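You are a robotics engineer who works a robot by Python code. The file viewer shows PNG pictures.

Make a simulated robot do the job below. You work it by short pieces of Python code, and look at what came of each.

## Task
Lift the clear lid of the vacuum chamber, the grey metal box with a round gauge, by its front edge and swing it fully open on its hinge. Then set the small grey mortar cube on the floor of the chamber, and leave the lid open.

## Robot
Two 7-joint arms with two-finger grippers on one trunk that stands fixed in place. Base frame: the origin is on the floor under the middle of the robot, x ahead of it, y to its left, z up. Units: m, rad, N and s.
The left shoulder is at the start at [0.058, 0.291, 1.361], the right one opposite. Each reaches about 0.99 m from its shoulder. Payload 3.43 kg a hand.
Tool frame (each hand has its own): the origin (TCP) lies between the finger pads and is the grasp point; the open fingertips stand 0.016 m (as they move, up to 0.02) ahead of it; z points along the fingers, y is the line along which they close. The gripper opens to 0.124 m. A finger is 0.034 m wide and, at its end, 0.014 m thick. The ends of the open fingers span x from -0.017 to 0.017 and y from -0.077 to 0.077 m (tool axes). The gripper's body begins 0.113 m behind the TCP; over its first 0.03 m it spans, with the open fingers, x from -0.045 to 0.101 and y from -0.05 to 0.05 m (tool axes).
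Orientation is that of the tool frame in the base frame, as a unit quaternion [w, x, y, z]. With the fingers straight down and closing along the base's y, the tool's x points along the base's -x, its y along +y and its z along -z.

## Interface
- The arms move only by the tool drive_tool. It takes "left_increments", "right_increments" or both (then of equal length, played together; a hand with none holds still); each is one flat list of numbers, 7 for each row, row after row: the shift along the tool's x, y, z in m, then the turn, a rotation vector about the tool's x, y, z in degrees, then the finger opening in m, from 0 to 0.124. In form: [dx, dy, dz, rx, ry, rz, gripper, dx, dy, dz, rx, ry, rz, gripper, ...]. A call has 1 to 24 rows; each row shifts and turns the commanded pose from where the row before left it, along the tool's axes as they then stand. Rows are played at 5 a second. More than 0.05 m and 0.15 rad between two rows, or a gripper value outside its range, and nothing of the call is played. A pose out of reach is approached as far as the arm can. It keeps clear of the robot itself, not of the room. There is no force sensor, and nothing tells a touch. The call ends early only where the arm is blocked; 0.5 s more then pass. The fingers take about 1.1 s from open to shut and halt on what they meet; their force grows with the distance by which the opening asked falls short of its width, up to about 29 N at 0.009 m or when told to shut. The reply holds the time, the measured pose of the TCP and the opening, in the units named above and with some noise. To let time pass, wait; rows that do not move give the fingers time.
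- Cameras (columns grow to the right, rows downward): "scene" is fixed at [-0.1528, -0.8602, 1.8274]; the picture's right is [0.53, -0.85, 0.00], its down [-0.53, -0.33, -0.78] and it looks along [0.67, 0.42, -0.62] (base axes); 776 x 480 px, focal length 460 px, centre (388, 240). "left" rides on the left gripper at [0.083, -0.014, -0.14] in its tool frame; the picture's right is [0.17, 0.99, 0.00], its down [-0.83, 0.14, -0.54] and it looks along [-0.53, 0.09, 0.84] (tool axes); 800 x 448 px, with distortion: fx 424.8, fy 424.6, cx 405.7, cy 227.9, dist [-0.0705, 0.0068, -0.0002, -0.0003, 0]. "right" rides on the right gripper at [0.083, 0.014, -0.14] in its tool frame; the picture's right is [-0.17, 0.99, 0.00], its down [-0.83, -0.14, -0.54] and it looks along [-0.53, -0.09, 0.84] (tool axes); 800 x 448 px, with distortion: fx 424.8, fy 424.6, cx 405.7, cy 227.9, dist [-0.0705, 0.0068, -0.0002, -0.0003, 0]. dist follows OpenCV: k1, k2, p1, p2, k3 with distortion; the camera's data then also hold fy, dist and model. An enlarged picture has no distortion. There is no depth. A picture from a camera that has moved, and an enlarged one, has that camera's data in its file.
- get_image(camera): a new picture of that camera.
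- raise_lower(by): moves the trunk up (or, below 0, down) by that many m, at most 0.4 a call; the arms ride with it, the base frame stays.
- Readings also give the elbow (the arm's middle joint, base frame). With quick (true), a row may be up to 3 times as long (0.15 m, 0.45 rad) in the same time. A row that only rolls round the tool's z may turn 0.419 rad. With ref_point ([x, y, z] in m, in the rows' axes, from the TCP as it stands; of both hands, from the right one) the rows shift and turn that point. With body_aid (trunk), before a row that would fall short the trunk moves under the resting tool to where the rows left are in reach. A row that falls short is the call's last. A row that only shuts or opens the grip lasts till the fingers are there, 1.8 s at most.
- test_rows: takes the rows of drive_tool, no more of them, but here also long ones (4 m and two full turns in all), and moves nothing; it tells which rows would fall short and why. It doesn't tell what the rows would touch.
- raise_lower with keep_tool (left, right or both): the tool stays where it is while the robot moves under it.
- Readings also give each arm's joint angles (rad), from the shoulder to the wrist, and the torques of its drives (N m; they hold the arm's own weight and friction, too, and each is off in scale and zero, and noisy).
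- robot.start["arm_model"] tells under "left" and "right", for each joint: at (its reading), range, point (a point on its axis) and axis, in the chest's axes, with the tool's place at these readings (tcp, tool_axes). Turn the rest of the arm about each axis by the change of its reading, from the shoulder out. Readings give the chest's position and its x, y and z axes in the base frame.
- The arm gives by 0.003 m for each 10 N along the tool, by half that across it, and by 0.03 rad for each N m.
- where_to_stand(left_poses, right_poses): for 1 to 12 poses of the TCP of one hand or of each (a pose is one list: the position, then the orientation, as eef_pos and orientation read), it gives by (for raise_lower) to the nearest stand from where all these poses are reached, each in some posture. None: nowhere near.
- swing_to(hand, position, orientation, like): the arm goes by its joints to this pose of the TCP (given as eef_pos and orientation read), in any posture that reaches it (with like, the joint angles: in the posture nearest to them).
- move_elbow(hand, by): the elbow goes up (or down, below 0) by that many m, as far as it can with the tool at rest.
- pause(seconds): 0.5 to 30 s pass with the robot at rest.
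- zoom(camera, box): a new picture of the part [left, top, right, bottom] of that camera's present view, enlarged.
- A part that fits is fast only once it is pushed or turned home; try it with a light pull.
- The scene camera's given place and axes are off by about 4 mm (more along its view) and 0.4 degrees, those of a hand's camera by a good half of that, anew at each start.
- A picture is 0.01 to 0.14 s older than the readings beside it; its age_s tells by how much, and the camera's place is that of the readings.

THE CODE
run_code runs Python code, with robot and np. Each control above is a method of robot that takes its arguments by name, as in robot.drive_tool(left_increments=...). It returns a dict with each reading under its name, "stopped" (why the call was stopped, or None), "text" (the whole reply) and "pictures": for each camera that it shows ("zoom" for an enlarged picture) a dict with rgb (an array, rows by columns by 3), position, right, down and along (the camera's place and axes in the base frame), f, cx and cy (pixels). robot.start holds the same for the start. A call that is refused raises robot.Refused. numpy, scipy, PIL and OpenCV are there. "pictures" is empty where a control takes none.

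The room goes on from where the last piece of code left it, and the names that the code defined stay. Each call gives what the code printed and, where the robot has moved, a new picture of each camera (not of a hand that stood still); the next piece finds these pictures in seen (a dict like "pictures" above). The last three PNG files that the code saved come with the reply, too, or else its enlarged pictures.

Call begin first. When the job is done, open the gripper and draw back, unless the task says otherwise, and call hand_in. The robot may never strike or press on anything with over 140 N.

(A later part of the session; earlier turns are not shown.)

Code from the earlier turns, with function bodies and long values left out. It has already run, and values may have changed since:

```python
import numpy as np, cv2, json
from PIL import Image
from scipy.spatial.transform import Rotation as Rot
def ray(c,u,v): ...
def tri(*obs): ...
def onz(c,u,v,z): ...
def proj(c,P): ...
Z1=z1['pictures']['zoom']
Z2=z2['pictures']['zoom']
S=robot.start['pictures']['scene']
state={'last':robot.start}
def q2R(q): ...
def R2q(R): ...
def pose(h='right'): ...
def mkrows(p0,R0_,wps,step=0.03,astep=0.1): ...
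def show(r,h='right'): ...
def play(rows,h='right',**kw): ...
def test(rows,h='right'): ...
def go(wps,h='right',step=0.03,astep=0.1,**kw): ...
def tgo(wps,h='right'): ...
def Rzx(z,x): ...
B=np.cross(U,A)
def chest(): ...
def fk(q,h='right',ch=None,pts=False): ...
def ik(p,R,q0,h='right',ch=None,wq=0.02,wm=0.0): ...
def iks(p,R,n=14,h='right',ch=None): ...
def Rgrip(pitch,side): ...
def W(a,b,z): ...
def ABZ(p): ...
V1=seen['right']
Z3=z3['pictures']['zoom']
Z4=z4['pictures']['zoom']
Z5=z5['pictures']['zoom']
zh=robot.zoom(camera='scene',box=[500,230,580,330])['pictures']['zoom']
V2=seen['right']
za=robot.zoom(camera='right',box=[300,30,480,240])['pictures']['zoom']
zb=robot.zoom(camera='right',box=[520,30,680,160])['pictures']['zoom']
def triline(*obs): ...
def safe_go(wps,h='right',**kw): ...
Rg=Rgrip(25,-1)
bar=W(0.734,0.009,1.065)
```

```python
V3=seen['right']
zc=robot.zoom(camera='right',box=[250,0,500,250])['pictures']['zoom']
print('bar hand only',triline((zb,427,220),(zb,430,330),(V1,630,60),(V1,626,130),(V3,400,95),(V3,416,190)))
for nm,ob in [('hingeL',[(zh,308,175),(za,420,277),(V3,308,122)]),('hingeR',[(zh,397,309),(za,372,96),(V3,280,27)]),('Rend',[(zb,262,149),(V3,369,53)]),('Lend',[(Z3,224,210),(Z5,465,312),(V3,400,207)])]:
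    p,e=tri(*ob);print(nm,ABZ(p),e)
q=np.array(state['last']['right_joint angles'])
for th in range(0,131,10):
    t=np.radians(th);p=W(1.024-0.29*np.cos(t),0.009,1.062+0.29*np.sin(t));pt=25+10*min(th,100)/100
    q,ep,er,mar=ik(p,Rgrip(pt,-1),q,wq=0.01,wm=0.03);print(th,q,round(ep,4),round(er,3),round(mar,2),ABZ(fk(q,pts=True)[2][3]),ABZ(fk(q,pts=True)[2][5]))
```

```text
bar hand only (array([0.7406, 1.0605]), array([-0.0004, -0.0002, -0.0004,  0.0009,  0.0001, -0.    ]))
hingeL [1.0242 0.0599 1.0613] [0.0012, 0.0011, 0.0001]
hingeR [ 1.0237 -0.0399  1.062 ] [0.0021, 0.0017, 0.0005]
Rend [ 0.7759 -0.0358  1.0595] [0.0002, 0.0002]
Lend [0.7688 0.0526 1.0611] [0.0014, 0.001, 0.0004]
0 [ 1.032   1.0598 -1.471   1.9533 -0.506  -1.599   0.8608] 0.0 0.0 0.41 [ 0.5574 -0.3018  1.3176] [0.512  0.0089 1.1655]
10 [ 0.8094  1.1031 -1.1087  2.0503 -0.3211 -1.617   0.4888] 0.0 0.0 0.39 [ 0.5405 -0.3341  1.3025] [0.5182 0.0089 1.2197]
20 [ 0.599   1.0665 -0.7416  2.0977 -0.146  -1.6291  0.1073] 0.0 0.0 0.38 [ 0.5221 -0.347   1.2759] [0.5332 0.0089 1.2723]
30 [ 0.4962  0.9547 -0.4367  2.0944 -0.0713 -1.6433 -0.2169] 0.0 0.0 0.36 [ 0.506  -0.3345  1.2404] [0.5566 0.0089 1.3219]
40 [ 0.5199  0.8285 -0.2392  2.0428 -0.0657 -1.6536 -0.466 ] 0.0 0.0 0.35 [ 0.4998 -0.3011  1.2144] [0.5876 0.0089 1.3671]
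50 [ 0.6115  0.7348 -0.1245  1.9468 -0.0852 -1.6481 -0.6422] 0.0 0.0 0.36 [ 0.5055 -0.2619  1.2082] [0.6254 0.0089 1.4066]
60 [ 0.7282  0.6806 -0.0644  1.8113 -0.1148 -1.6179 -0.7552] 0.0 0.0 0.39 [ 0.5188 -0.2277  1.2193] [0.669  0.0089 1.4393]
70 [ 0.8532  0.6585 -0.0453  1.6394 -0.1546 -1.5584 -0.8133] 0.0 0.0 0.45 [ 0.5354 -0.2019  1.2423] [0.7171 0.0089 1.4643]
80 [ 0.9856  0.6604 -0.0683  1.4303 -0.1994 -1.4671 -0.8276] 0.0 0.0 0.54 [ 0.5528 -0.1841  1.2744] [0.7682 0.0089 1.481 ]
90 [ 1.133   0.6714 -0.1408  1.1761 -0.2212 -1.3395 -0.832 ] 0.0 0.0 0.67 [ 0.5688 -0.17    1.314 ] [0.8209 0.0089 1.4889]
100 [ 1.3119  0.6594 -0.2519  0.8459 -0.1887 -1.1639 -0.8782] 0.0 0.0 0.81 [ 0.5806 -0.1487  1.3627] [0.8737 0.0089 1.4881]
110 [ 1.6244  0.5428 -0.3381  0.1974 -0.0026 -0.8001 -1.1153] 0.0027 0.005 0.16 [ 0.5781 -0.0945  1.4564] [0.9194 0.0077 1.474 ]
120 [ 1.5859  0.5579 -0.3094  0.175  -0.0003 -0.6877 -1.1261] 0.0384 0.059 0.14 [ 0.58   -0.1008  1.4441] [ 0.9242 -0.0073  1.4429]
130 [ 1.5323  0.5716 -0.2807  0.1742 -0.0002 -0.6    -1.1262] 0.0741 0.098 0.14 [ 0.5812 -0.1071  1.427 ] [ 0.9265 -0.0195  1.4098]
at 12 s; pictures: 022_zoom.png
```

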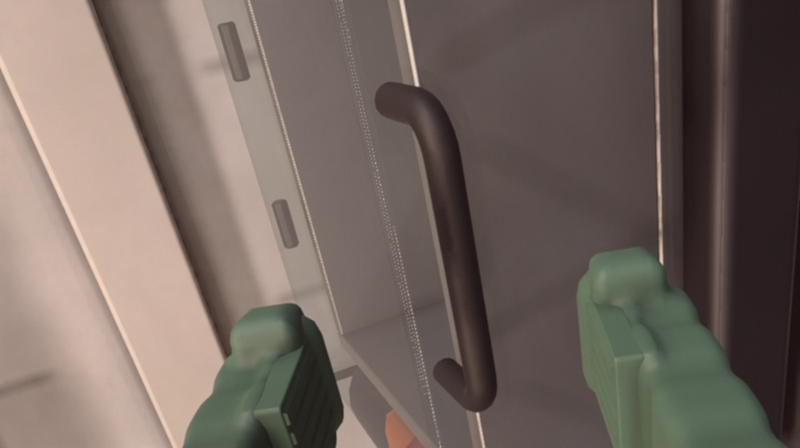

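```python
def triH(*o):
    p,e=tri(*o);return ABZ(p),e
print('hingeL',triH((za,420,277),(zc,285,224),(V1,400,107)))
print('hingeR',triH((za,372,96),(zc,234,51),(V1,383,14)))
print('Rend',triH((zb,262,149),(zc,387,100)))
ch0=(np.array(robot.start['chest position']),np.array(robot.start['chest axes']).T)
def Rg2(pitch,yaw): return Rgrip(pitch,-1)@Rot.from_rotvec([0,-np.radians(yaw),0]).as_matrix()
print(ABZ(Rg2(25,15)[:,2]))
for ch,nm in [(chest(),'high'),(ch0,'orig')]:
  for pt,yaw in [(20,0),(20,15),(25,15)]:
    print(nm,pt,yaw);q=np.array(state['last']['right_joint angles'])
    for th in [0,20,40,60,80,100,110,120]:
        t=np.radians(th);p=W(1.026-0.287*np.cos(t),0.009,1.061+0.287*np.sin(t))
        q,ep,er,mar=ik(p,Rg2(pt,yaw),q,ch=ch,wq=0.01,wm=0.03);print('  ',th,q.round(2),round(ep,4),round(er,3),round(mar,2))
```

```text
hingeL (array([1.0285, 0.0621, 1.0603]), [0.0002, 0.0002, 0.0003])
hingeR (array([ 1.0301, -0.0384,  1.0601]), [0.0003, 0.0006, 0.0005])
Rend (array([ 0.7745, -0.0363,  1.061 ]), [0.0003, 0.0003])
[ 0.8754  0.2588 -0.4082]
high 20 0
   0 [ 1.17  1.01 -1.68  1.91 -0.65 -1.65  1.11] 0.0 0.0 0.35
   20 [ 0.99  1.14 -1.24  2.07 -0.39 -1.65  0.57] 0.0 0.0 0.36
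   40 [ 0.7   1.09 -0.64  2.04 -0.28 -1.58  0.09] 0.0 0.0 0.42
   60 [ 0.76  0.97 -0.37  1.85 -0.43 -1.47 -0.09] 0.0 0.0 0.54
   80 [ 1.01  0.96 -0.51  1.52 -0.39 -1.26 -0.19] 0.0 0.0 0.75
   100 [ 1.25  0.87 -0.7   1.04 -0.22 -0.97 -0.38] 0.0 0.0 1.01
   110 [ 1.39  0.75 -0.78  0.68 -0.14 -0.76 -0.49] 0.0 0.0 0.64
   120 [ 1.52  0.57 -0.67  0.18 -0.   -0.46 -0.76] 0.019 0.019 0.14
high 20 15
   0 [ 1.69  0.65 -2.57  1.9  -1.41 -1.49  2.48] 0.0035 0.014 0.0
   20 [ 2.01  0.85 -2.57  2.11 -1.12 -1.39  1.98] 0.0059 0.029 0.0
   40 [ 1.7   1.38 -1.86  2.11 -0.35 -1.18  0.6 ] 0.0 0.0 0.41
   60 [ 1.62  1.36 -1.53  1.9  -0.58 -0.98  0.6 ] 0.0 0.0 0.62
   80 [ 1.59  1.26 -1.4   1.56 -0.53 -0.77  0.39] 0.0 0.0 0.94
   100 [ 1.57  1.08 -1.34  1.08 -0.42 -0.52  0.16] 0.0 0.0 1.04
   110 [ 1.56  0.93 -1.3   0.72 -0.36 -0.35  0.02] 0.0 0.0 0.69
   120 [ 1.68  0.64 -2.56  0.18 -0.08  0.16  1.06] 0.0132 0.01 0.01
high 25 15
   0 [ 0.95  1.15 -1.74  1.97  0.98 -1.16 -0.34] 0.0002 0.0 0.48
   20 [ 0.88  1.33 -1.3   2.14  0.28 -1.25  0.05] 0.0 0.0 0.37
   40 [ 1.08  1.34 -1.02  2.08 -0.77 -1.12  0.76] 0.0 0.0 0.43
   60 [ 1.23  1.3  -0.97  1.85 -0.84 -0.94  0.64] 0.0 0.0 0.62
   80 [ 1.35  1.2  -0.97  1.5  -0.73 -0.77  0.35] 0.0 0.0 0.74
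   100 [ 1.46  1.03 -1.03  1.   -0.57 -0.55  0.04] 0.0 0.0 0.9
   110 [ 1.55  0.87 -1.06  0.6  -0.48 -0.38 -0.15] 0.0 0.0 0.57
   120 [ 1.52  0.58  0.3   0.18 -0.01 -0.45 -1.68] 0.0186 0.018 0.14
orig 20 0
   0 [ 1.12  1.2  -1.22  2.24 -0.48 -1.78  0.73] 0.0 0.0 0.23
   20 [ 1.05  1.28 -0.98  2.35  0.02 -1.77  0.09] 0.0001 0.0 0.17
   40 [ 0.92  1.18 -0.58  2.27  0.38 -1.75 -0.55] 0.0 0.0 0.24
   60 [ 0.96  0.92 -0.22  2.05  0.31 -1.67 -0.94] 0.0 0.0 0.34
   80 [ 1.13  0.77 -0.1   1.72  0.19 -1.48 -1.09] 0.0 0.0 0.53
   100 [ 1.33  0.71 -0.11  1.32  0.11 -1.22 -1.13] 0.0 0.0 0.79
   110 [ 1.44  0.69 -0.15  1.07  0.09 -1.05 -1.14] 0.0 0.0 0.95
   120 [ 1.58  0.66 -0.22  0.75  0.08 -0.85 -1.15] 0.0 0.0 0.71
orig 20 15
   0 [ 1.95  1.14 -2.17  2.27 -1.25 -1.6   1.82] 0.0001 0.001 0.21
   20 [ 1.73  1.47 -1.61  2.4  -0.66 -1.38  0.87] 0.0001 0.001 0.11
   40 [ 2.17  1.4  -1.67  2.3  -1.3  -1.1   1.31] 0.0002 0.001 0.16
   60 [ 2.11  1.43 -1.45  2.05 -1.09 -0.91  0.9 ] 0.0 0.0 0.38
   80 [ 2.01  1.36 -1.31  1.71 -0.87 -0.77  0.54] 0.0 0.0 0.6
   100 [ 1.94  1.22 -1.25  1.3  -0.66 -0.6   0.23] 0.0 0.0 0.81
   110 [ 1.9   1.12 -1.2   1.05 -0.57 -0.5   0.07] 0.0 0.0 0.9
   120 [ 1.9   0.98 -1.18  0.72 -0.48 -0.36 -0.09] 0.0 0.0 0.69
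orig 25 15
   0 [ 2.16  1.07 -2.38  2.29 -1.28 -1.45  1.97] 0.0004 0.002 0.18
   20 [ 2.41  1.23 -2.24  2.39 -1.41 -1.21  1.8 ] 0.0005 0.002 0.06
   40 [ 2.39  1.38 -1.85  2.28 -1.34 -0.96  1.37] 0.0001 0.0 0.12
   60 [ 2.27  1.39 -1.57  2.01 -1.2  -0.81  0.99] 0.0 0.0 0.27
   80 [ 2.14  1.32 -1.39  1.65 -1.   -0.69  0.62] 0.0 0.0 0.46
   100 [ 2.04  1.18 -1.29  1.22 -0.79 -0.55  0.28] 0.0 0.0 0.67
   110 [ 1.98  1.07 -1.22  0.95 -0.7  -0.46  0.1 ] 0.0 0.0 0.77
   120 [ 1.98  0.92 -1.19  0.57 -0.6  -0.32 -0.1 ] 0.0 0.0 0.54
at 12 s; pictures: none, as the robot has not moved
```

```python
r=robot.raise_lower(by=-0.035,keep_tool='right');state['last']=r;show(r);print(r['chest axes'])
bar=W(0.7405,0.009,1.0605);Rg=Rgrip(25,-1)
r=safe_go([(bar-0.03*Rg[:,2],Rg,0.045),(bar,Rg,0.045)],step=0.01,astep=0.05)
```

```text
t 13.1 stopped None pos [0.489, -0.4862, 1.0869] q [0.203, -0.32, 0.78, -0.498] gap 0.0599
  joints [0.925, 1.127, -1.201, 2.255, -0.318, -1.815, 0.572] tq [14.23, 10.34, 9.07, 4.18, 0.76, -0.68, -0.05] elbow [0.1605, -0.6276, 1.2722] chest [0.0132, -0.0001, 1.4171]
[[0.9701, 0.0, -0.2429], [0.0, 1.0, 0.0], [0.2429, 0.0001, 0.9701]]
TEST: every row is in reach
t 14.7 stopped None pos [0.5253, -0.5223, 1.0596] q [0.202, -0.319, 0.78, -0.499] gap 0.0445
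  joints [1.023, 1.134, -1.283, 2.089, -0.461, -1.655, 0.735] tq [14.53, 10.81, 9.84, 4.03, 0.92, -0.64, -0.09] elbow [0.1723, -0.6283, 1.2826] chest [0.0137, -0.0002, 1.4171]
  err [ 0.0005  0.0002 -0.0009] [-0.2313  0.0334 -0.0646]
at 15 s; pictures: scene, right, left
```

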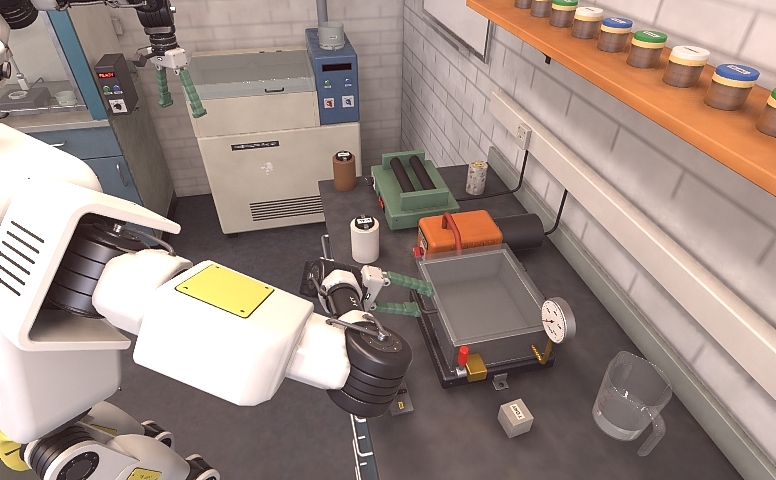

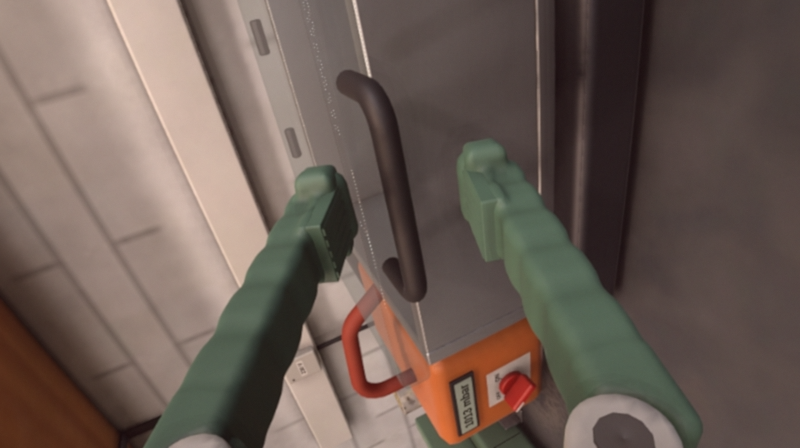

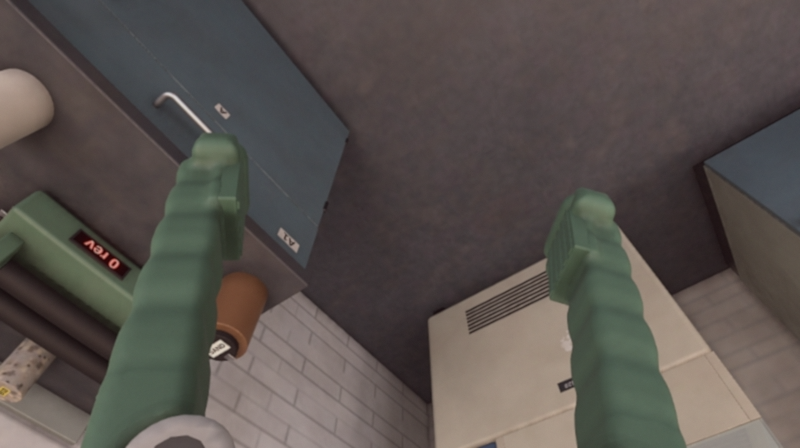

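```python
V4=seen['right']
print('TCP px',proj(V4,pose()[0]),'bar px',proj(V4,[bar-0.03*B,bar,bar+0.03*B]))
print('bar',triline((zb,427,220),(zb,430,330),(V1,630,60),(V1,626,130),(V3,400,95),(V3,416,190),(V4,385,135),(V4,408,250)))
r=play([[0,0,0,0,0,0,0.0],[0,0,0,0,0,0,0.0]])
z=robot.zoom(camera='scene',box=[370,250,490,350])
```

```text
TCP px [[404.633  211.3341]] bar px [[387.9746 136.5996]
 [402.5327 211.3326]
 [414.506  272.8253]]
bar (array([0.7401, 1.0611]), array([-0.0004, -0.0002, -0.0004,  0.0009,  0.0005,  0.0004, -0.0004,
       -0.0004]))
t 16.1 stopped None pos [0.5259, -0.5227, 1.0612] q [0.203, -0.32, 0.779, -0.5] gap 0.0007
  joints [1.019, 1.134, -1.276, 2.089, -0.459, -1.653, 0.728] tq [12.59, 9.62, 8.31, 4.09, 0.8, -0.17, 0.04] elbow [0.1706, -0.6285, 1.2822] chest [0.0134, -0.0001, 1.4172]
at 16 s; pictures: scene, right, 028_zoom.png
```

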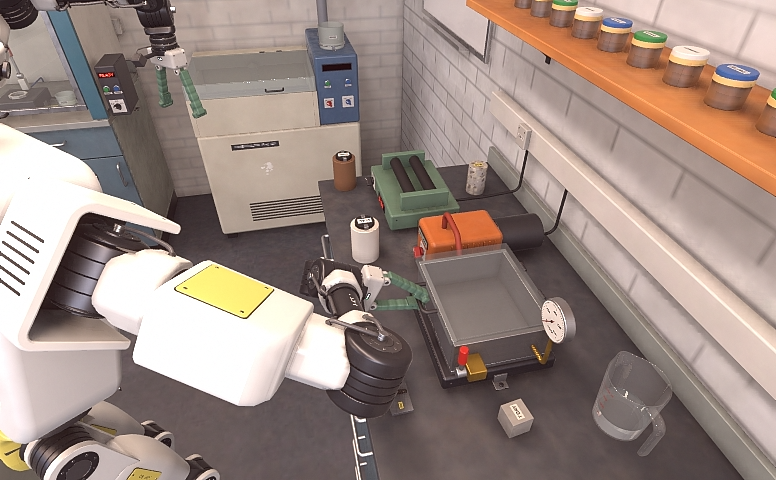

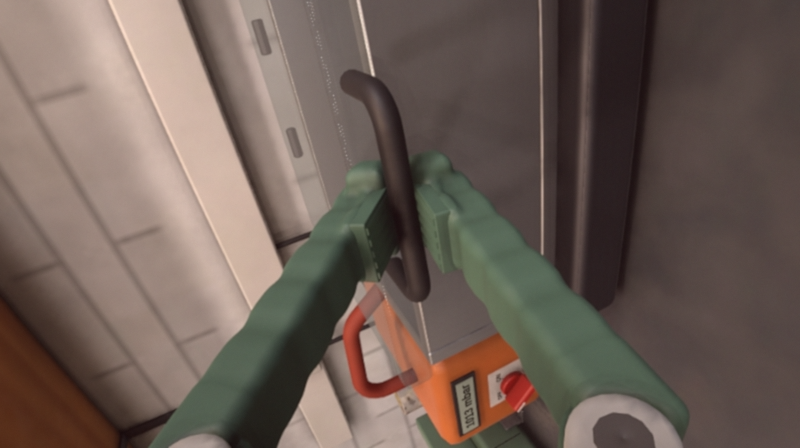

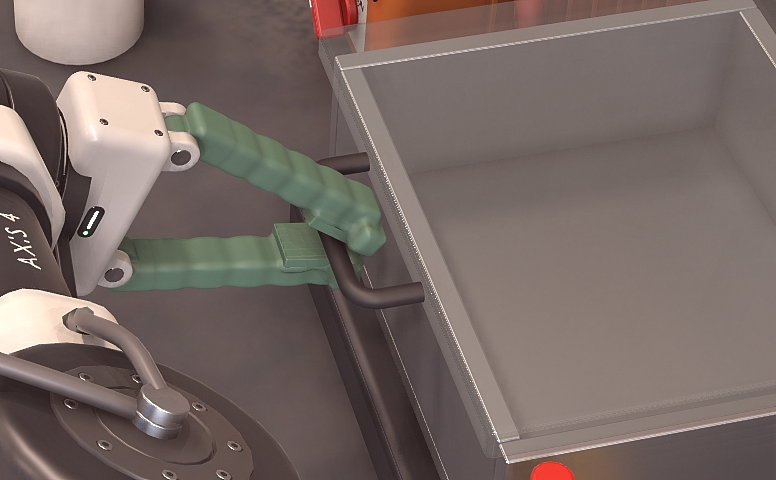

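```python
z=robot.zoom(camera='right',box=[320,130,490,310])
z=robot.zoom(camera='scene',box=[405,280,445,320])
```

```text
at 16 s; pictures: 030_zoom.png, 031_zoom.png
```

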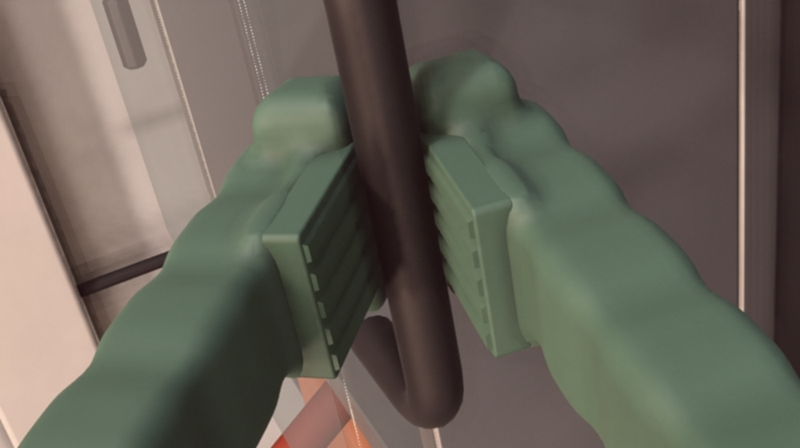

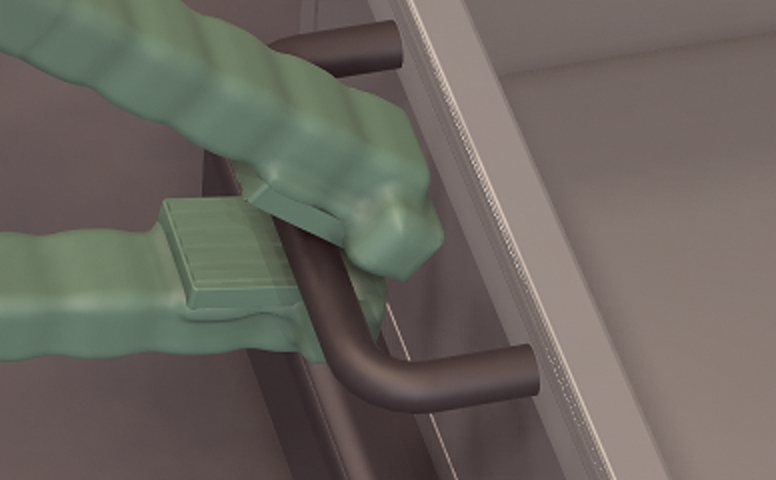

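```python
HA,HZ,RAD=1.0278,1.0605,0.2873
def pitch_of(th): return 25.0
def arc(th):
    t=np.radians(th);return W(HA-RAD*np.cos(t),0.009,HZ+RAD*np.sin(t)),Rgrip(pitch_of(th),-1)
cur={'th':0.0}
def swing(th1,dth=2.0,g=0.0):
    th0=cur['th'];n=int(np.ceil(abs(th1-th0)/dth-1e-9));ths=np.linspace(th0,th1,n+1)
    p0,R0_=arc(th0);rows=mkrows(p0,R0_,[(*arc(t),g) for t in ths[1:]],1,1)
    t=robot.test_rows(right_increments=[x for row in rows[:24] for x in row])
    if 'every row is in reach' not in t['text']: print(t['text']);return None
    r=play(rows);cur['th']=th1
    p,R=pose();a=ABZ(p);print('  ABZ',a,'err',ABZ(p-arc(th1)[0]),'rot',ABZ(np.degrees(Rot.from_matrix(R@arc(th1)[1].T).as_rotvec())),'th',np.degrees(np.arctan2(a[2]-HZ,HA-a[0])),'rad',np.hypot(a[2]-HZ,HA-a[0]))
    return r
r=swing(12,1.5)
z=robot.zoom(camera='scene',box=[370,200,590,400])
```

```text
t 18.1 stopped None pos [0.5298, -0.5271, 1.119] q [0.2, -0.321, 0.781, -0.496] gap 0.0001
  joints [0.831, 1.166, -0.969, 2.185, -0.187, -1.676, 0.309] tq [16.84, 13.17, 11.83, 5.91, 1.32, -0.77, 0.03] elbow [0.1426, -0.6337, 1.2769] chest [0.0147, -0.002, 1.418]
  ABZ [0.7473 0.0093 1.119 ] err [ 0.0005  0.0003 -0.0012] rot [-0.346   0.3034  0.0337] th 11.7799370343971 rad 0.28654940838778664
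at 18 s; pictures: scene, right, 034_zoom.png
```

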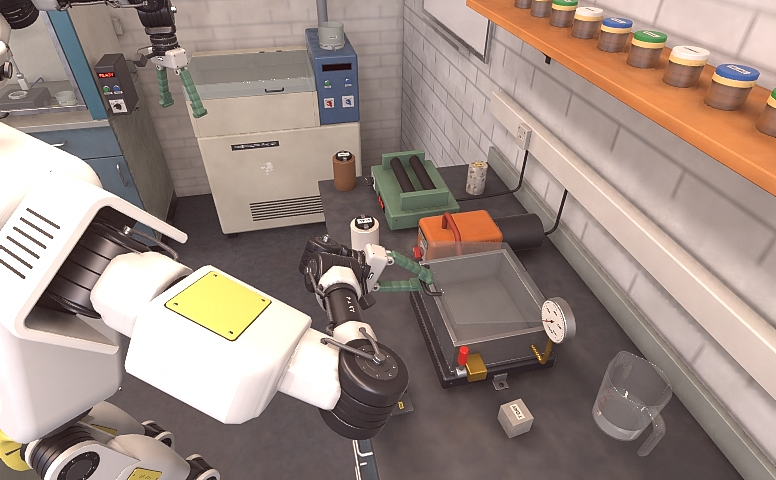

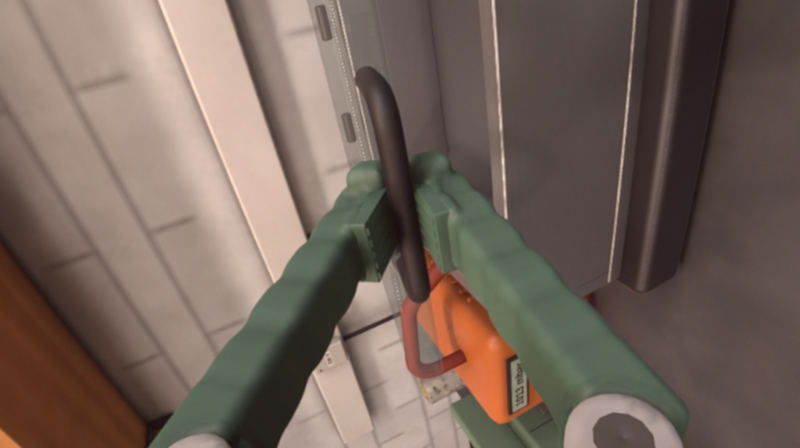

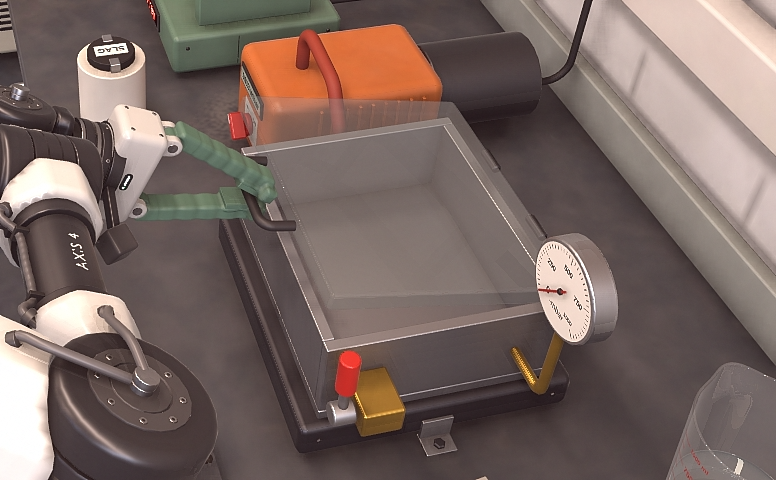

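```python
r=swing(30,2);r=swing(50,2)
z=robot.zoom(camera='scene',box=[370,150,600,380])
```

```text
t 20.4 stopped None pos [0.5535, -0.5514, 1.2022] q [0.202, -0.32, 0.781, -0.497] gap 0.0001
  joints [0.67, 1.101, -0.579, 2.203, 0.148, -1.688, -0.278] tq [18.0, 15.56, 13.29, 5.83, 1.3, -0.18, -0.1] elbow [0.1345, -0.6244, 1.2508] chest [0.0141, 0.0002, 1.4186]
  ABZ [0.7812 0.0092 1.2022] err [ 0.0022  0.0002 -0.002 ] rot [-0.1465  0.1174  0.0349] th 29.8852509309497 rad 0.2843870695024621
t 22.9 stopped None pos [0.5983, -0.5955, 1.2776] q [0.201, -0.319, 0.782, -0.497] gap 0.0001
  joints [0.733, 0.916, -0.29, 2.066, 0.269, -1.672, -0.768] tq [22.75, 16.41, 12.86, 7.27, 1.04, 2.23, -0.06] elbow [0.1731, -0.5914, 1.2115] chest [0.0156, -0.0014, 1.4152]
  ABZ [0.8441 0.0103 1.2776] err [ 0.001   0.0013 -0.003 ] rot [-0.1556  0.1876 -0.148 ] th 49.7610427327747 rad 0.2844016684669829
at 23 s; pictures: scene, right, 040_zoom.png
```

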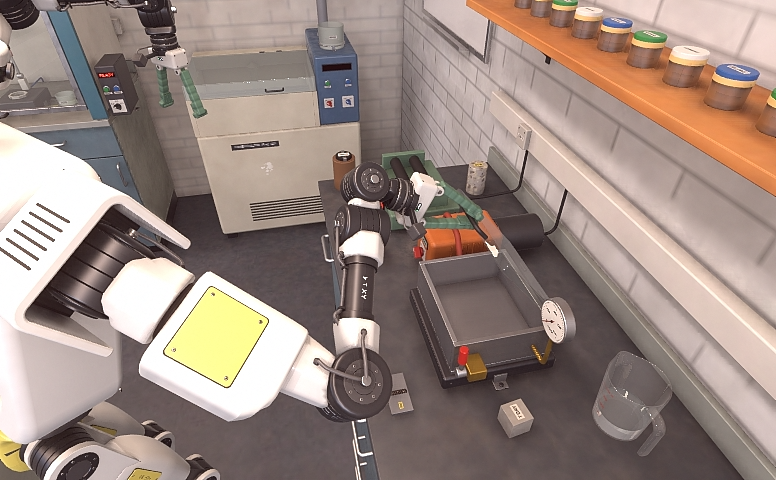

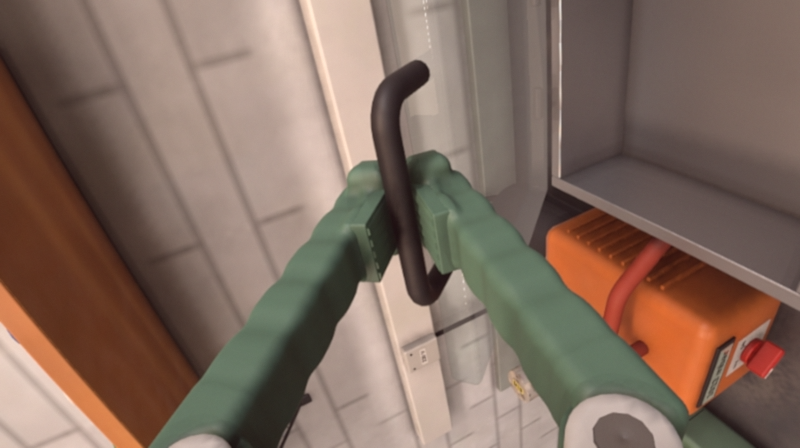

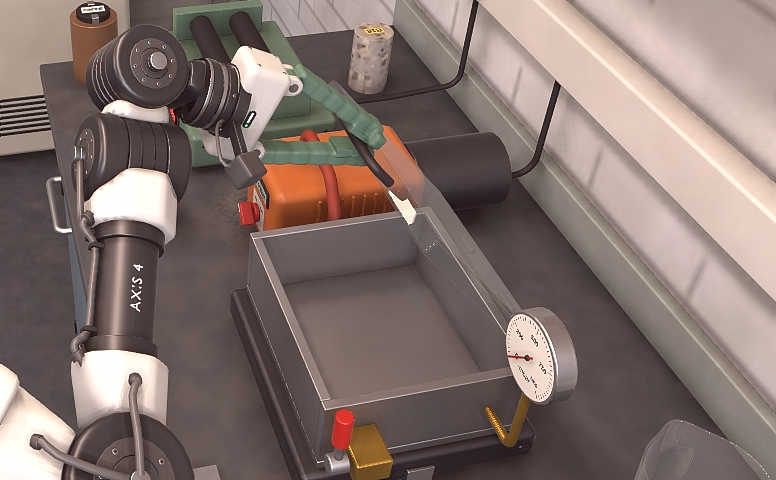

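```python
cur={'th':50.0,'rad':RAD,'pt':25.0}
def arc2(th,rad,pt):
    t=np.radians(th);return W(HA-rad*np.cos(t),0.009,HZ+rad*np.sin(t)),Rgrip(pt,-1)
def swing(th1,rad1=None,pt1=None,dth=2.0,g=0.0):
    rad1=cur['rad'] if rad1 is None else rad1;pt1=cur['pt'] if pt1 is None else pt1
    s0=np.array([cur['th'],cur['rad'],cur['pt']]);s1=np.array([th1,rad1,pt1])
    n=max(1,int(np.ceil(abs(th1-s0[0])/dth-1e-9)));ss=np.linspace(s0,s1,n+1)
    p0,R0_=arc2(*s0);rows=mkrows(p0,R0_,[(*arc2(*s),g) for s in ss[1:]],1,1)
    t=robot.test_rows(right_increments=[x for row in rows[:24] for x in row])
    if 'every row is in reach' not in t['text']: print(t['text']);return None
    r=play(rows);cur.update(th=th1,rad=rad1,pt=pt1)
    p,R=pose();a=ABZ(p);pc,Rc=arc2(*s1)
    print('  ABZ',a,'err',ABZ(p-pc),'rot',ABZ(np.degrees(Rot.from_matrix(R@Rc.T).as_rotvec())),'th %.2f (cmd %.2f) rad %.4f (cmd %.4f)'%(np.degrees(np.arctan2(a[2]-HZ,HA-a[0])),th1,np.hypot(a[2]-HZ,HA-a[0]),rad1))
    return r
r=swing(56,0.2835,26);r=swing(68,0.2825,28);r=swing(80,0.282,30)
z=robot.zoom(camera='scene',box=[400,110,630,360])
```

```text
t 23.8 stopped None pos [0.6147, -0.6127, 1.2955] q [0.202, -0.32, 0.785, -0.491] gap 0.0001
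  joints [0.78, 0.836, -0.202, 1.988, 0.253, -1.649, -0.892] tq [20.14, 15.46, 10.76, 4.86, 1.07, 1.65, -0.04] elbow [0.1932, -0.5662, 1.197] chest [0.0152, 0.0007, 1.4157]
  ABZ [0.8678 0.01   1.2955] err [-0.0014  0.001  -0.    ] rot [ 0.1661 -0.118   0.027 ] th 55.76 (cmd 56.00) rad 0.2843 (cmd 0.2835)
t 25.5 stopped None pos [0.6512, -0.6516, 1.3224] q [0.195, -0.322, 0.794, -0.477] gap 0.0001
  joints [0.918, 0.728, -0.105, 1.798, 0.19, -1.6, -1.04] tq [22.33, 13.72, 8.07, 4.89, 0.79, 1.5, -0.06] elbow [0.2383, -0.546, 1.2043] chest [0.0152, 0.0003, 1.4156]
  ABZ [0.9212 0.0088 1.3224] err [-0.0008 -0.0002 -0.    ] rot [ 0.1416 -0.049  -0.1984] th 67.85 (cmd 68.00) rad 0.2828 (cmd 0.2825)
t 27.2 stopped None pos [0.6905, -0.6906, 1.3372] q [0.19, -0.327, 0.801, -0.464] gap 0.0001
  joints [1.056, 0.665, -0.052, 1.576, 0.12, -1.511, -1.121] tq [25.35, 12.8, 6.98, 6.8, 0.69, 1.83, -0.11] elbow [0.273, -0.5259, 1.2223] chest [0.0149, 0.0003, 1.4156]
  ABZ [0.9765 0.0096 1.3372] err [-0.0023  0.0006 -0.001 ] rot [ 0.053  -0.187   0.0123] th 79.50 (cmd 80.00) rad 0.2814 (cmd 0.2820)
at 27 s; pictures: scene, right, 048_zoom.png
```

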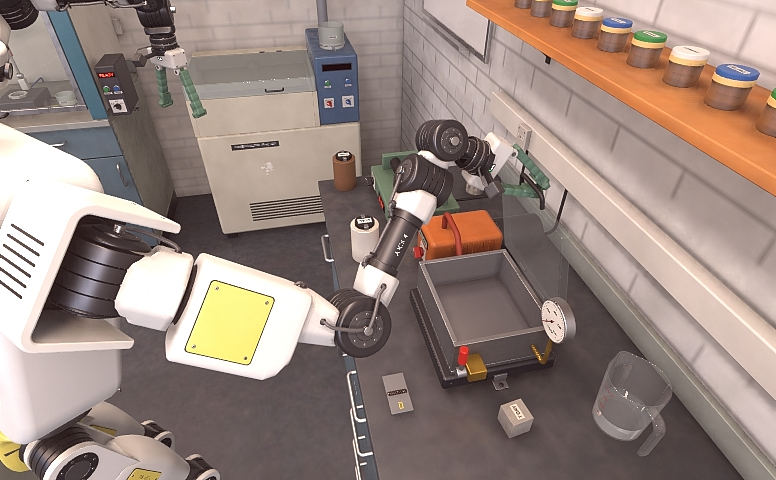

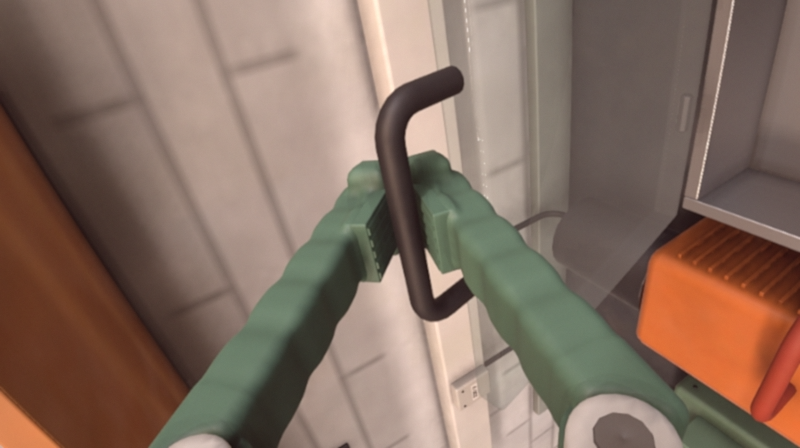

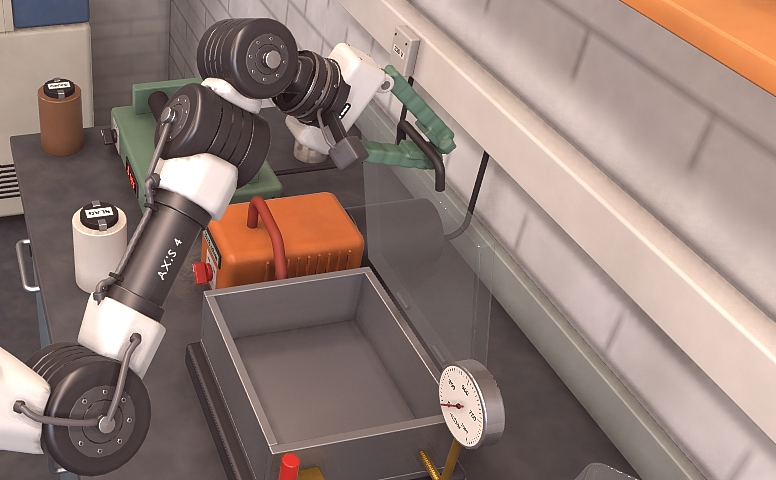

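```python
def onB(c,u,v,b):
    o,d=ray(c,u,v);return ABZ(o+d*(b-o@B)/(d@B))
Zs=z['pictures']['zoom'];V5=seen['right']
e0=onB(Z3,278,340,-0.0363);e1=onB(Zs,440,188,-0.0363);print(e0,e1, 'hinge',onB(zh,397,309,-0.0384))
e=onB(V5,458,79,-0.0363);print('hand',e,np.degrees(np.arctan2(e[2]-HZ,HA-e[0])),np.hypot(e[2]-HZ,HA-e[0]))
p,e=tri((Zs,440,188),(V5,458,79));print(ABZ(p),e)
for pt in (30,40,50):
    q=np.array(state['last']['right_joint angles'])
    for th in [80,90,100,110,120]:
        p,R=arc2(th,0.283,pt)
        q,ep,er,mar=ik(p,R,q,wq=0.01,wm=0.03);print(pt,th,q.round(2),round(ep,4),round(er,3),round(mar,2),ABZ(fk(q,pts=True)[2][5]))
```

```text
[ 0.7692 -0.0363  1.058 ] [ 0.9701 -0.0363  1.3092] hinge [ 1.0254 -0.0384  1.0571]
hand [ 0.963  -0.0363  1.3145] 75.687511134519 0.2621825402985922
[ 0.972  -0.0336  1.3077] [0.0005, 0.0005]
30 80 [ 1.06  0.66 -0.05  1.57  0.12 -1.51 -1.13] 0.0 0.0 0.49 [0.7665 0.0089 1.4616]
30 90 [ 1.17  0.65 -0.06  1.36  0.09 -1.39 -1.16] 0.0 0.0 0.62 [0.8157 0.0089 1.4659]
30 100 [ 1.29  0.64 -0.09  1.11  0.07 -1.24 -1.17] 0.0 0.0 0.77 [0.8648 0.009  1.4616]
30 110 [ 1.45  0.62 -0.15  0.79  0.06 -1.04 -1.18] 0.0 0.0 0.76 [0.9124 0.0089 1.4489]
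30 120 [ 1.75  0.58 -0.36  0.19  0.   -0.68 -1.11] 0.0058 0.009 0.15 [0.9506 0.0065 1.4262]
40 80 [ 1.19  0.6   0.02  1.45  0.06 -1.65 -1.2 ] 0.0 0.0 0.35 [0.791  0.009  1.4966]
40 90 [ 1.31  0.6  -0.01  1.22  0.03 -1.52 -1.21] 0.0 0.0 0.49 [0.8401 0.009  1.5009]
40 100 [ 1.45  0.61 -0.07  0.94  0.02 -1.35 -1.22] 0.0 0.0 0.66 [0.8893 0.009  1.4966]
40 110 [ 1.67  0.59 -0.18  0.49  0.01 -1.09 -1.23] 0.0 0.0 0.45 [0.9369 0.0089 1.4838]
40 120 [ 1.79  0.57 -0.25  0.18 -0.   -0.83 -1.22] 0.0246 0.045 0.14 [ 0.9513 -0.0007  1.4535]
50 80 [ 1.32  0.57  0.04  1.29  0.03 -1.77 -1.25] 0.0 0.0 0.24 [0.8212 0.009  1.5268]
50 90 [ 1.46  0.58 -0.01  1.02 -0.   -1.61 -1.25] 0.0 0.0 0.39 [0.8703 0.009  1.5311]
50 100 [ 1.65  0.58 -0.1   0.64 -0.02 -1.39 -1.25] 0.0 0.0 0.61 [0.9195 0.0089 1.5268]
50 110 [ 1.88  0.56 -0.21  0.18 -0.   -1.08 -1.28] 0.0159 0.036 0.14 [0.9454 0.0025 1.5064]
50 120 [ 1.83  0.58 -0.18  0.17 -0.   -0.98 -1.29] 0.0452 0.095 0.14 [ 0.9516 -0.0079  1.4741]
at 27 s; pictures: none, as the robot has not moved
```

```python
r=swing(87,0.2825,36,dth=1.5);r=swing(94,0.283,42,dth=1.5)
z=robot.zoom(camera='scene',box=[480,140,620,280])
```

```text
t 28.6 stopped None pos [0.7168, -0.7161, 1.3423] q [0.17, -0.335, 0.825, -0.422] gap 0.0001
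  joints [1.213, 0.623, -0.031, 1.353, 0.059, -1.51, -1.173] tq [28.41, 11.53, 5.03, 8.22, 0.64, 2.08, -0.11] elbow [0.3075, -0.5145, 1.2577] chest [0.0148, 0.0003, 1.4156]
  ABZ [1.0132 0.0105 1.3423] err [ 0.0001  0.0015 -0.0003] rot [-0.1287 -0.1285 -0.2979] th 87.03 (cmd 87.00) rad 0.2822 (cmd 0.2825)
t 29.8 stopped None pos [0.739, -0.7379, 1.3397] q [0.152, -0.345, 0.846, -0.378] gap 0.0001
  joints [1.379, 0.6, -0.037, 1.089, 0.014, -1.482, -1.211] tq [30.47, 10.98, 4.15, 10.08, 0.89, 2.15, -0.12] elbow [0.3336, -0.5076, 1.3063] chest [0.0154, 0.0005, 1.4156]
  ABZ [1.0443 0.0111 1.3397] err [-0.0033  0.0021 -0.0031] rot [-0.2083 -0.066  -0.154 ] th 93.38 (cmd 94.00) rad 0.2797 (cmd 0.2830)
at 30 s; pictures: scene, right, 054_zoom.png
```

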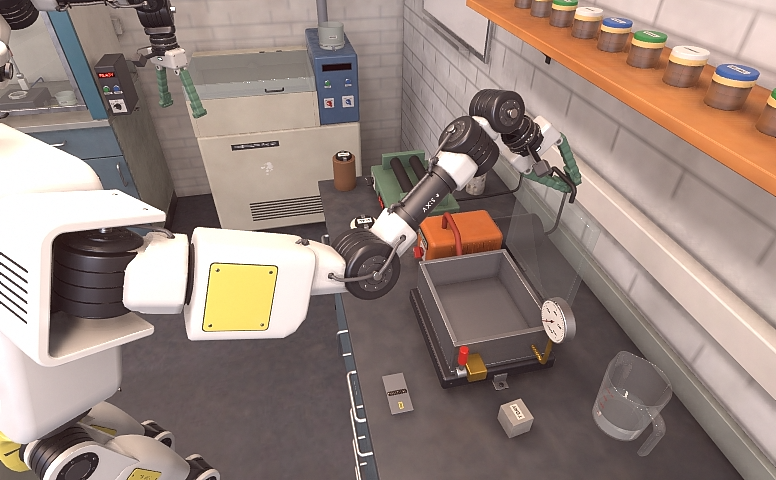

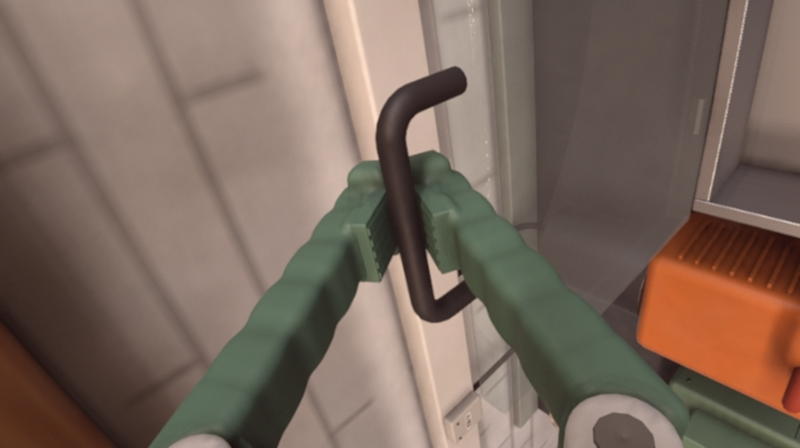

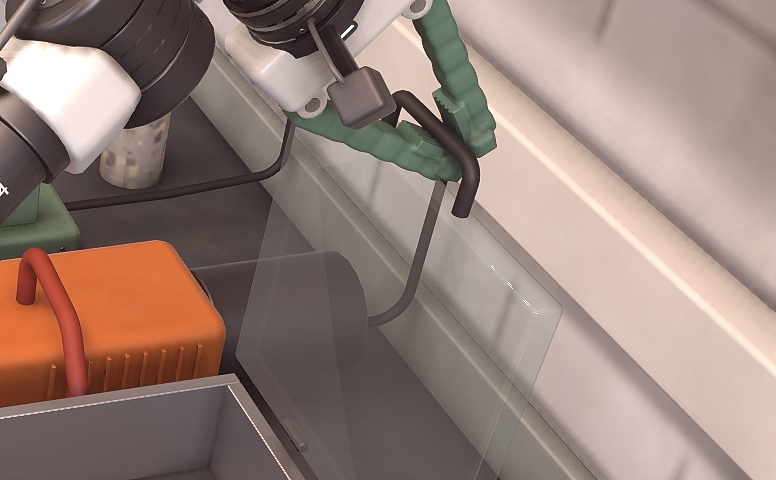

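```python
def barpx(c):
    g=c['rgb'].astype(float).mean(2)
    sub=g[285:400,400:445]<62
    ys=np.where(sub.sum(1)>3)[0];return ys.max()+285 if len(ys) else None
def legend(c):
    g=c['rgb'].astype(float).mean(2);return g
def snap():
    zs=robot.zoom(camera='scene',box=[540,160,640,240])['pictures']['zoom']
    hc=robot.get_image(camera='right')['pictures']['right']
    return zs,hc
logs=[]
zs,hc=snap();logs.append((cur['th'],zs,hc));print('bar',barpx(hc))
for th in (97,100):
    r=swing(th,0.2825,42,dth=1.0);zs,hc=snap();logs.append((th,zs,hc));print('bar',barpx(hc))
def montage(L):
    im=np.vstack([np.hstack([l[1]['rgb'][40:440,150:650],l[2]['rgb'][20:420,250:650]]) for l in L]);Image.fromarray(im).save('m.png')
montage(logs[-3:])
```

```text
bar 321
t 30.9 stopped None pos [0.7507, -0.7492, 1.3395] q [0.152, -0.345, 0.845, -0.379] gap 0.0001
  joints [1.422, 0.602, -0.056, 1.004, 0.009, -1.428, -1.211] tq [30.92, 9.53, 3.85, 9.58, 0.66, 2.26, -0.17] elbow [0.3405, -0.5066, 1.3165] chest [0.0151, 0.0003, 1.4156]
  ABZ [1.0605 0.0116 1.3395] err [-0.0017  0.0026 -0.0014] rot [-0.2656 -0.2061 -0.1321] th 96.69 (cmd 97.00) rad 0.2809 (cmd 0.2825)
bar 320
t 31.8 stopped None pos [0.7598, -0.76, 1.3372] q [0.152, -0.345, 0.845, -0.379] gap 0.0001
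  joints [1.471, 0.602, -0.079, 0.902, 0.003, -1.368, -1.213] tq [30.62, 8.75, 3.32, 10.33, 0.89, 1.91, -0.14] elbow [0.3442, -0.5059, 1.3335] chest [0.0151, 0.0005, 1.4156]
  ABZ [1.0746 0.0105 1.3372] err [-0.0022  0.0015 -0.0015] rot [-0.2656 -0.2061 -0.1321] th 99.60 (cmd 100.00) rad 0.2806 (cmd 0.2825)
bar 321
at 32 s; pictures: scene, right, m.png
```

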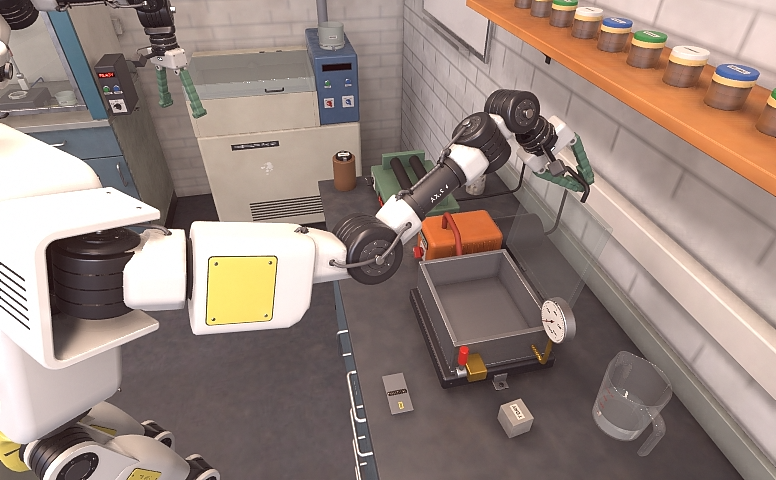

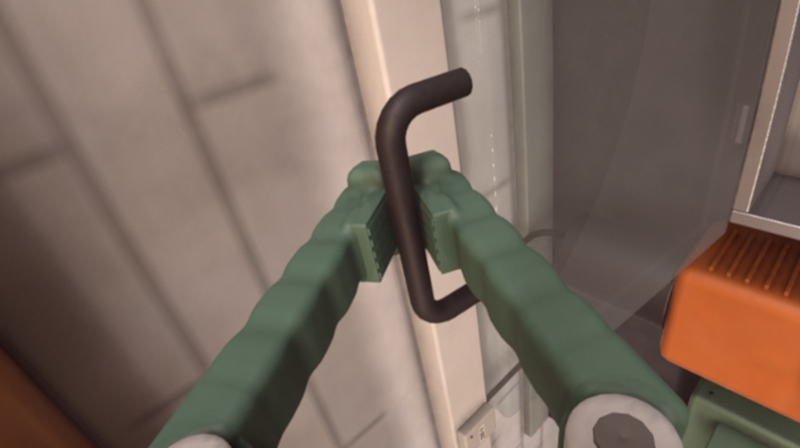

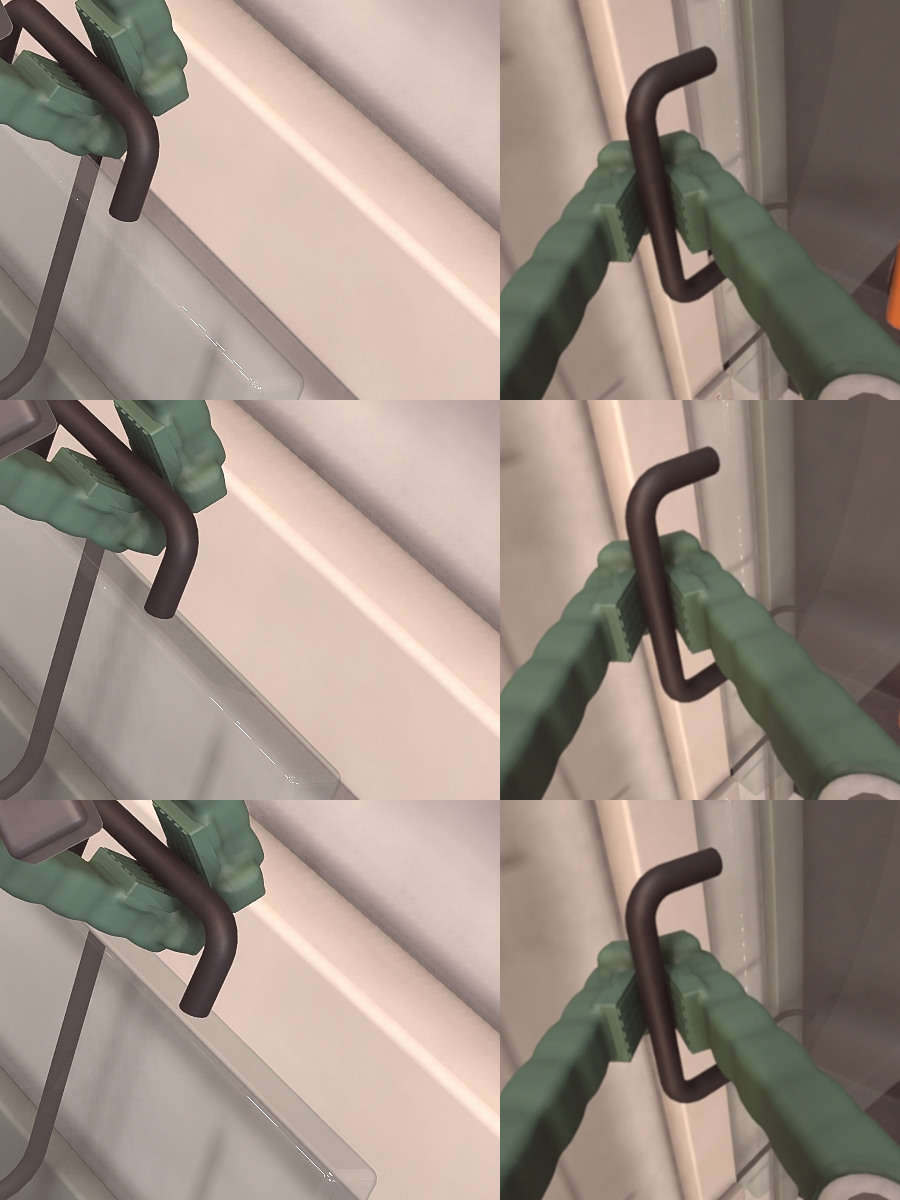

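```python
def thm():
    a=ABZ(pose()[0]);return np.degrees(np.arctan2(a[2]-HZ,HA-a[0]))
def stepto(ths,pt=42):
    for th in ths:
        r=swing(th,0.2825,pt,dth=1.0)
        if r is None: break
        zs,hc=snap();logs.append((th,zs,hc));b=barpx(hc);print('bar',b)
        if r['stopped'] or b>326 or th-thm()>1.1: print('halt');break
stepto([102.5,105,107.5,110])
montage(logs[-3:])
```

```text
t 32.8 stopped None pos [0.7687, -0.7694, 1.336] q [0.153, -0.344, 0.845, -0.379] gap 0.0001
  joints [1.517, 0.602, -0.099, 0.812, 0.002, -1.314, -1.215] tq [30.72, 6.67, 2.64, 9.66, 0.75, 1.91, -0.1] elbow [0.3499, -0.5043, 1.3441] chest [0.0133, 0.0005, 1.4158]
  ABZ [1.0876 0.0103 1.336 ] err [-0.0014  0.0013 -0.0003] rot [-0.1255 -0.2634 -0.186 ] th 102.24 (cmd 102.50) rad 0.2819 (cmd 0.2825)
bar 325
t 33.8 stopped None pos [0.774, -0.7753, 1.3302] q [0.151, -0.344, 0.845, -0.38] gap 0.0001
  joints [1.553, 0.599, -0.122, 0.728, 0.003, -1.262, -1.215] tq [33.62, 8.44, 3.09, 11.59, 1.05, 3.56, -0.17] elbow [0.3501, -0.5061, 1.3562] chest [0.0129, 0.001, 1.4158]
  ABZ [1.0955 0.0099 1.3302] err [-0.0054  0.0009 -0.0032] rot [-0.359  -0.2811 -0.2899] th 104.09 (cmd 105.00) rad 0.2781 (cmd 0.2825)
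bar 343
halt
at 34 s; pictures: scene, right, m.png
```

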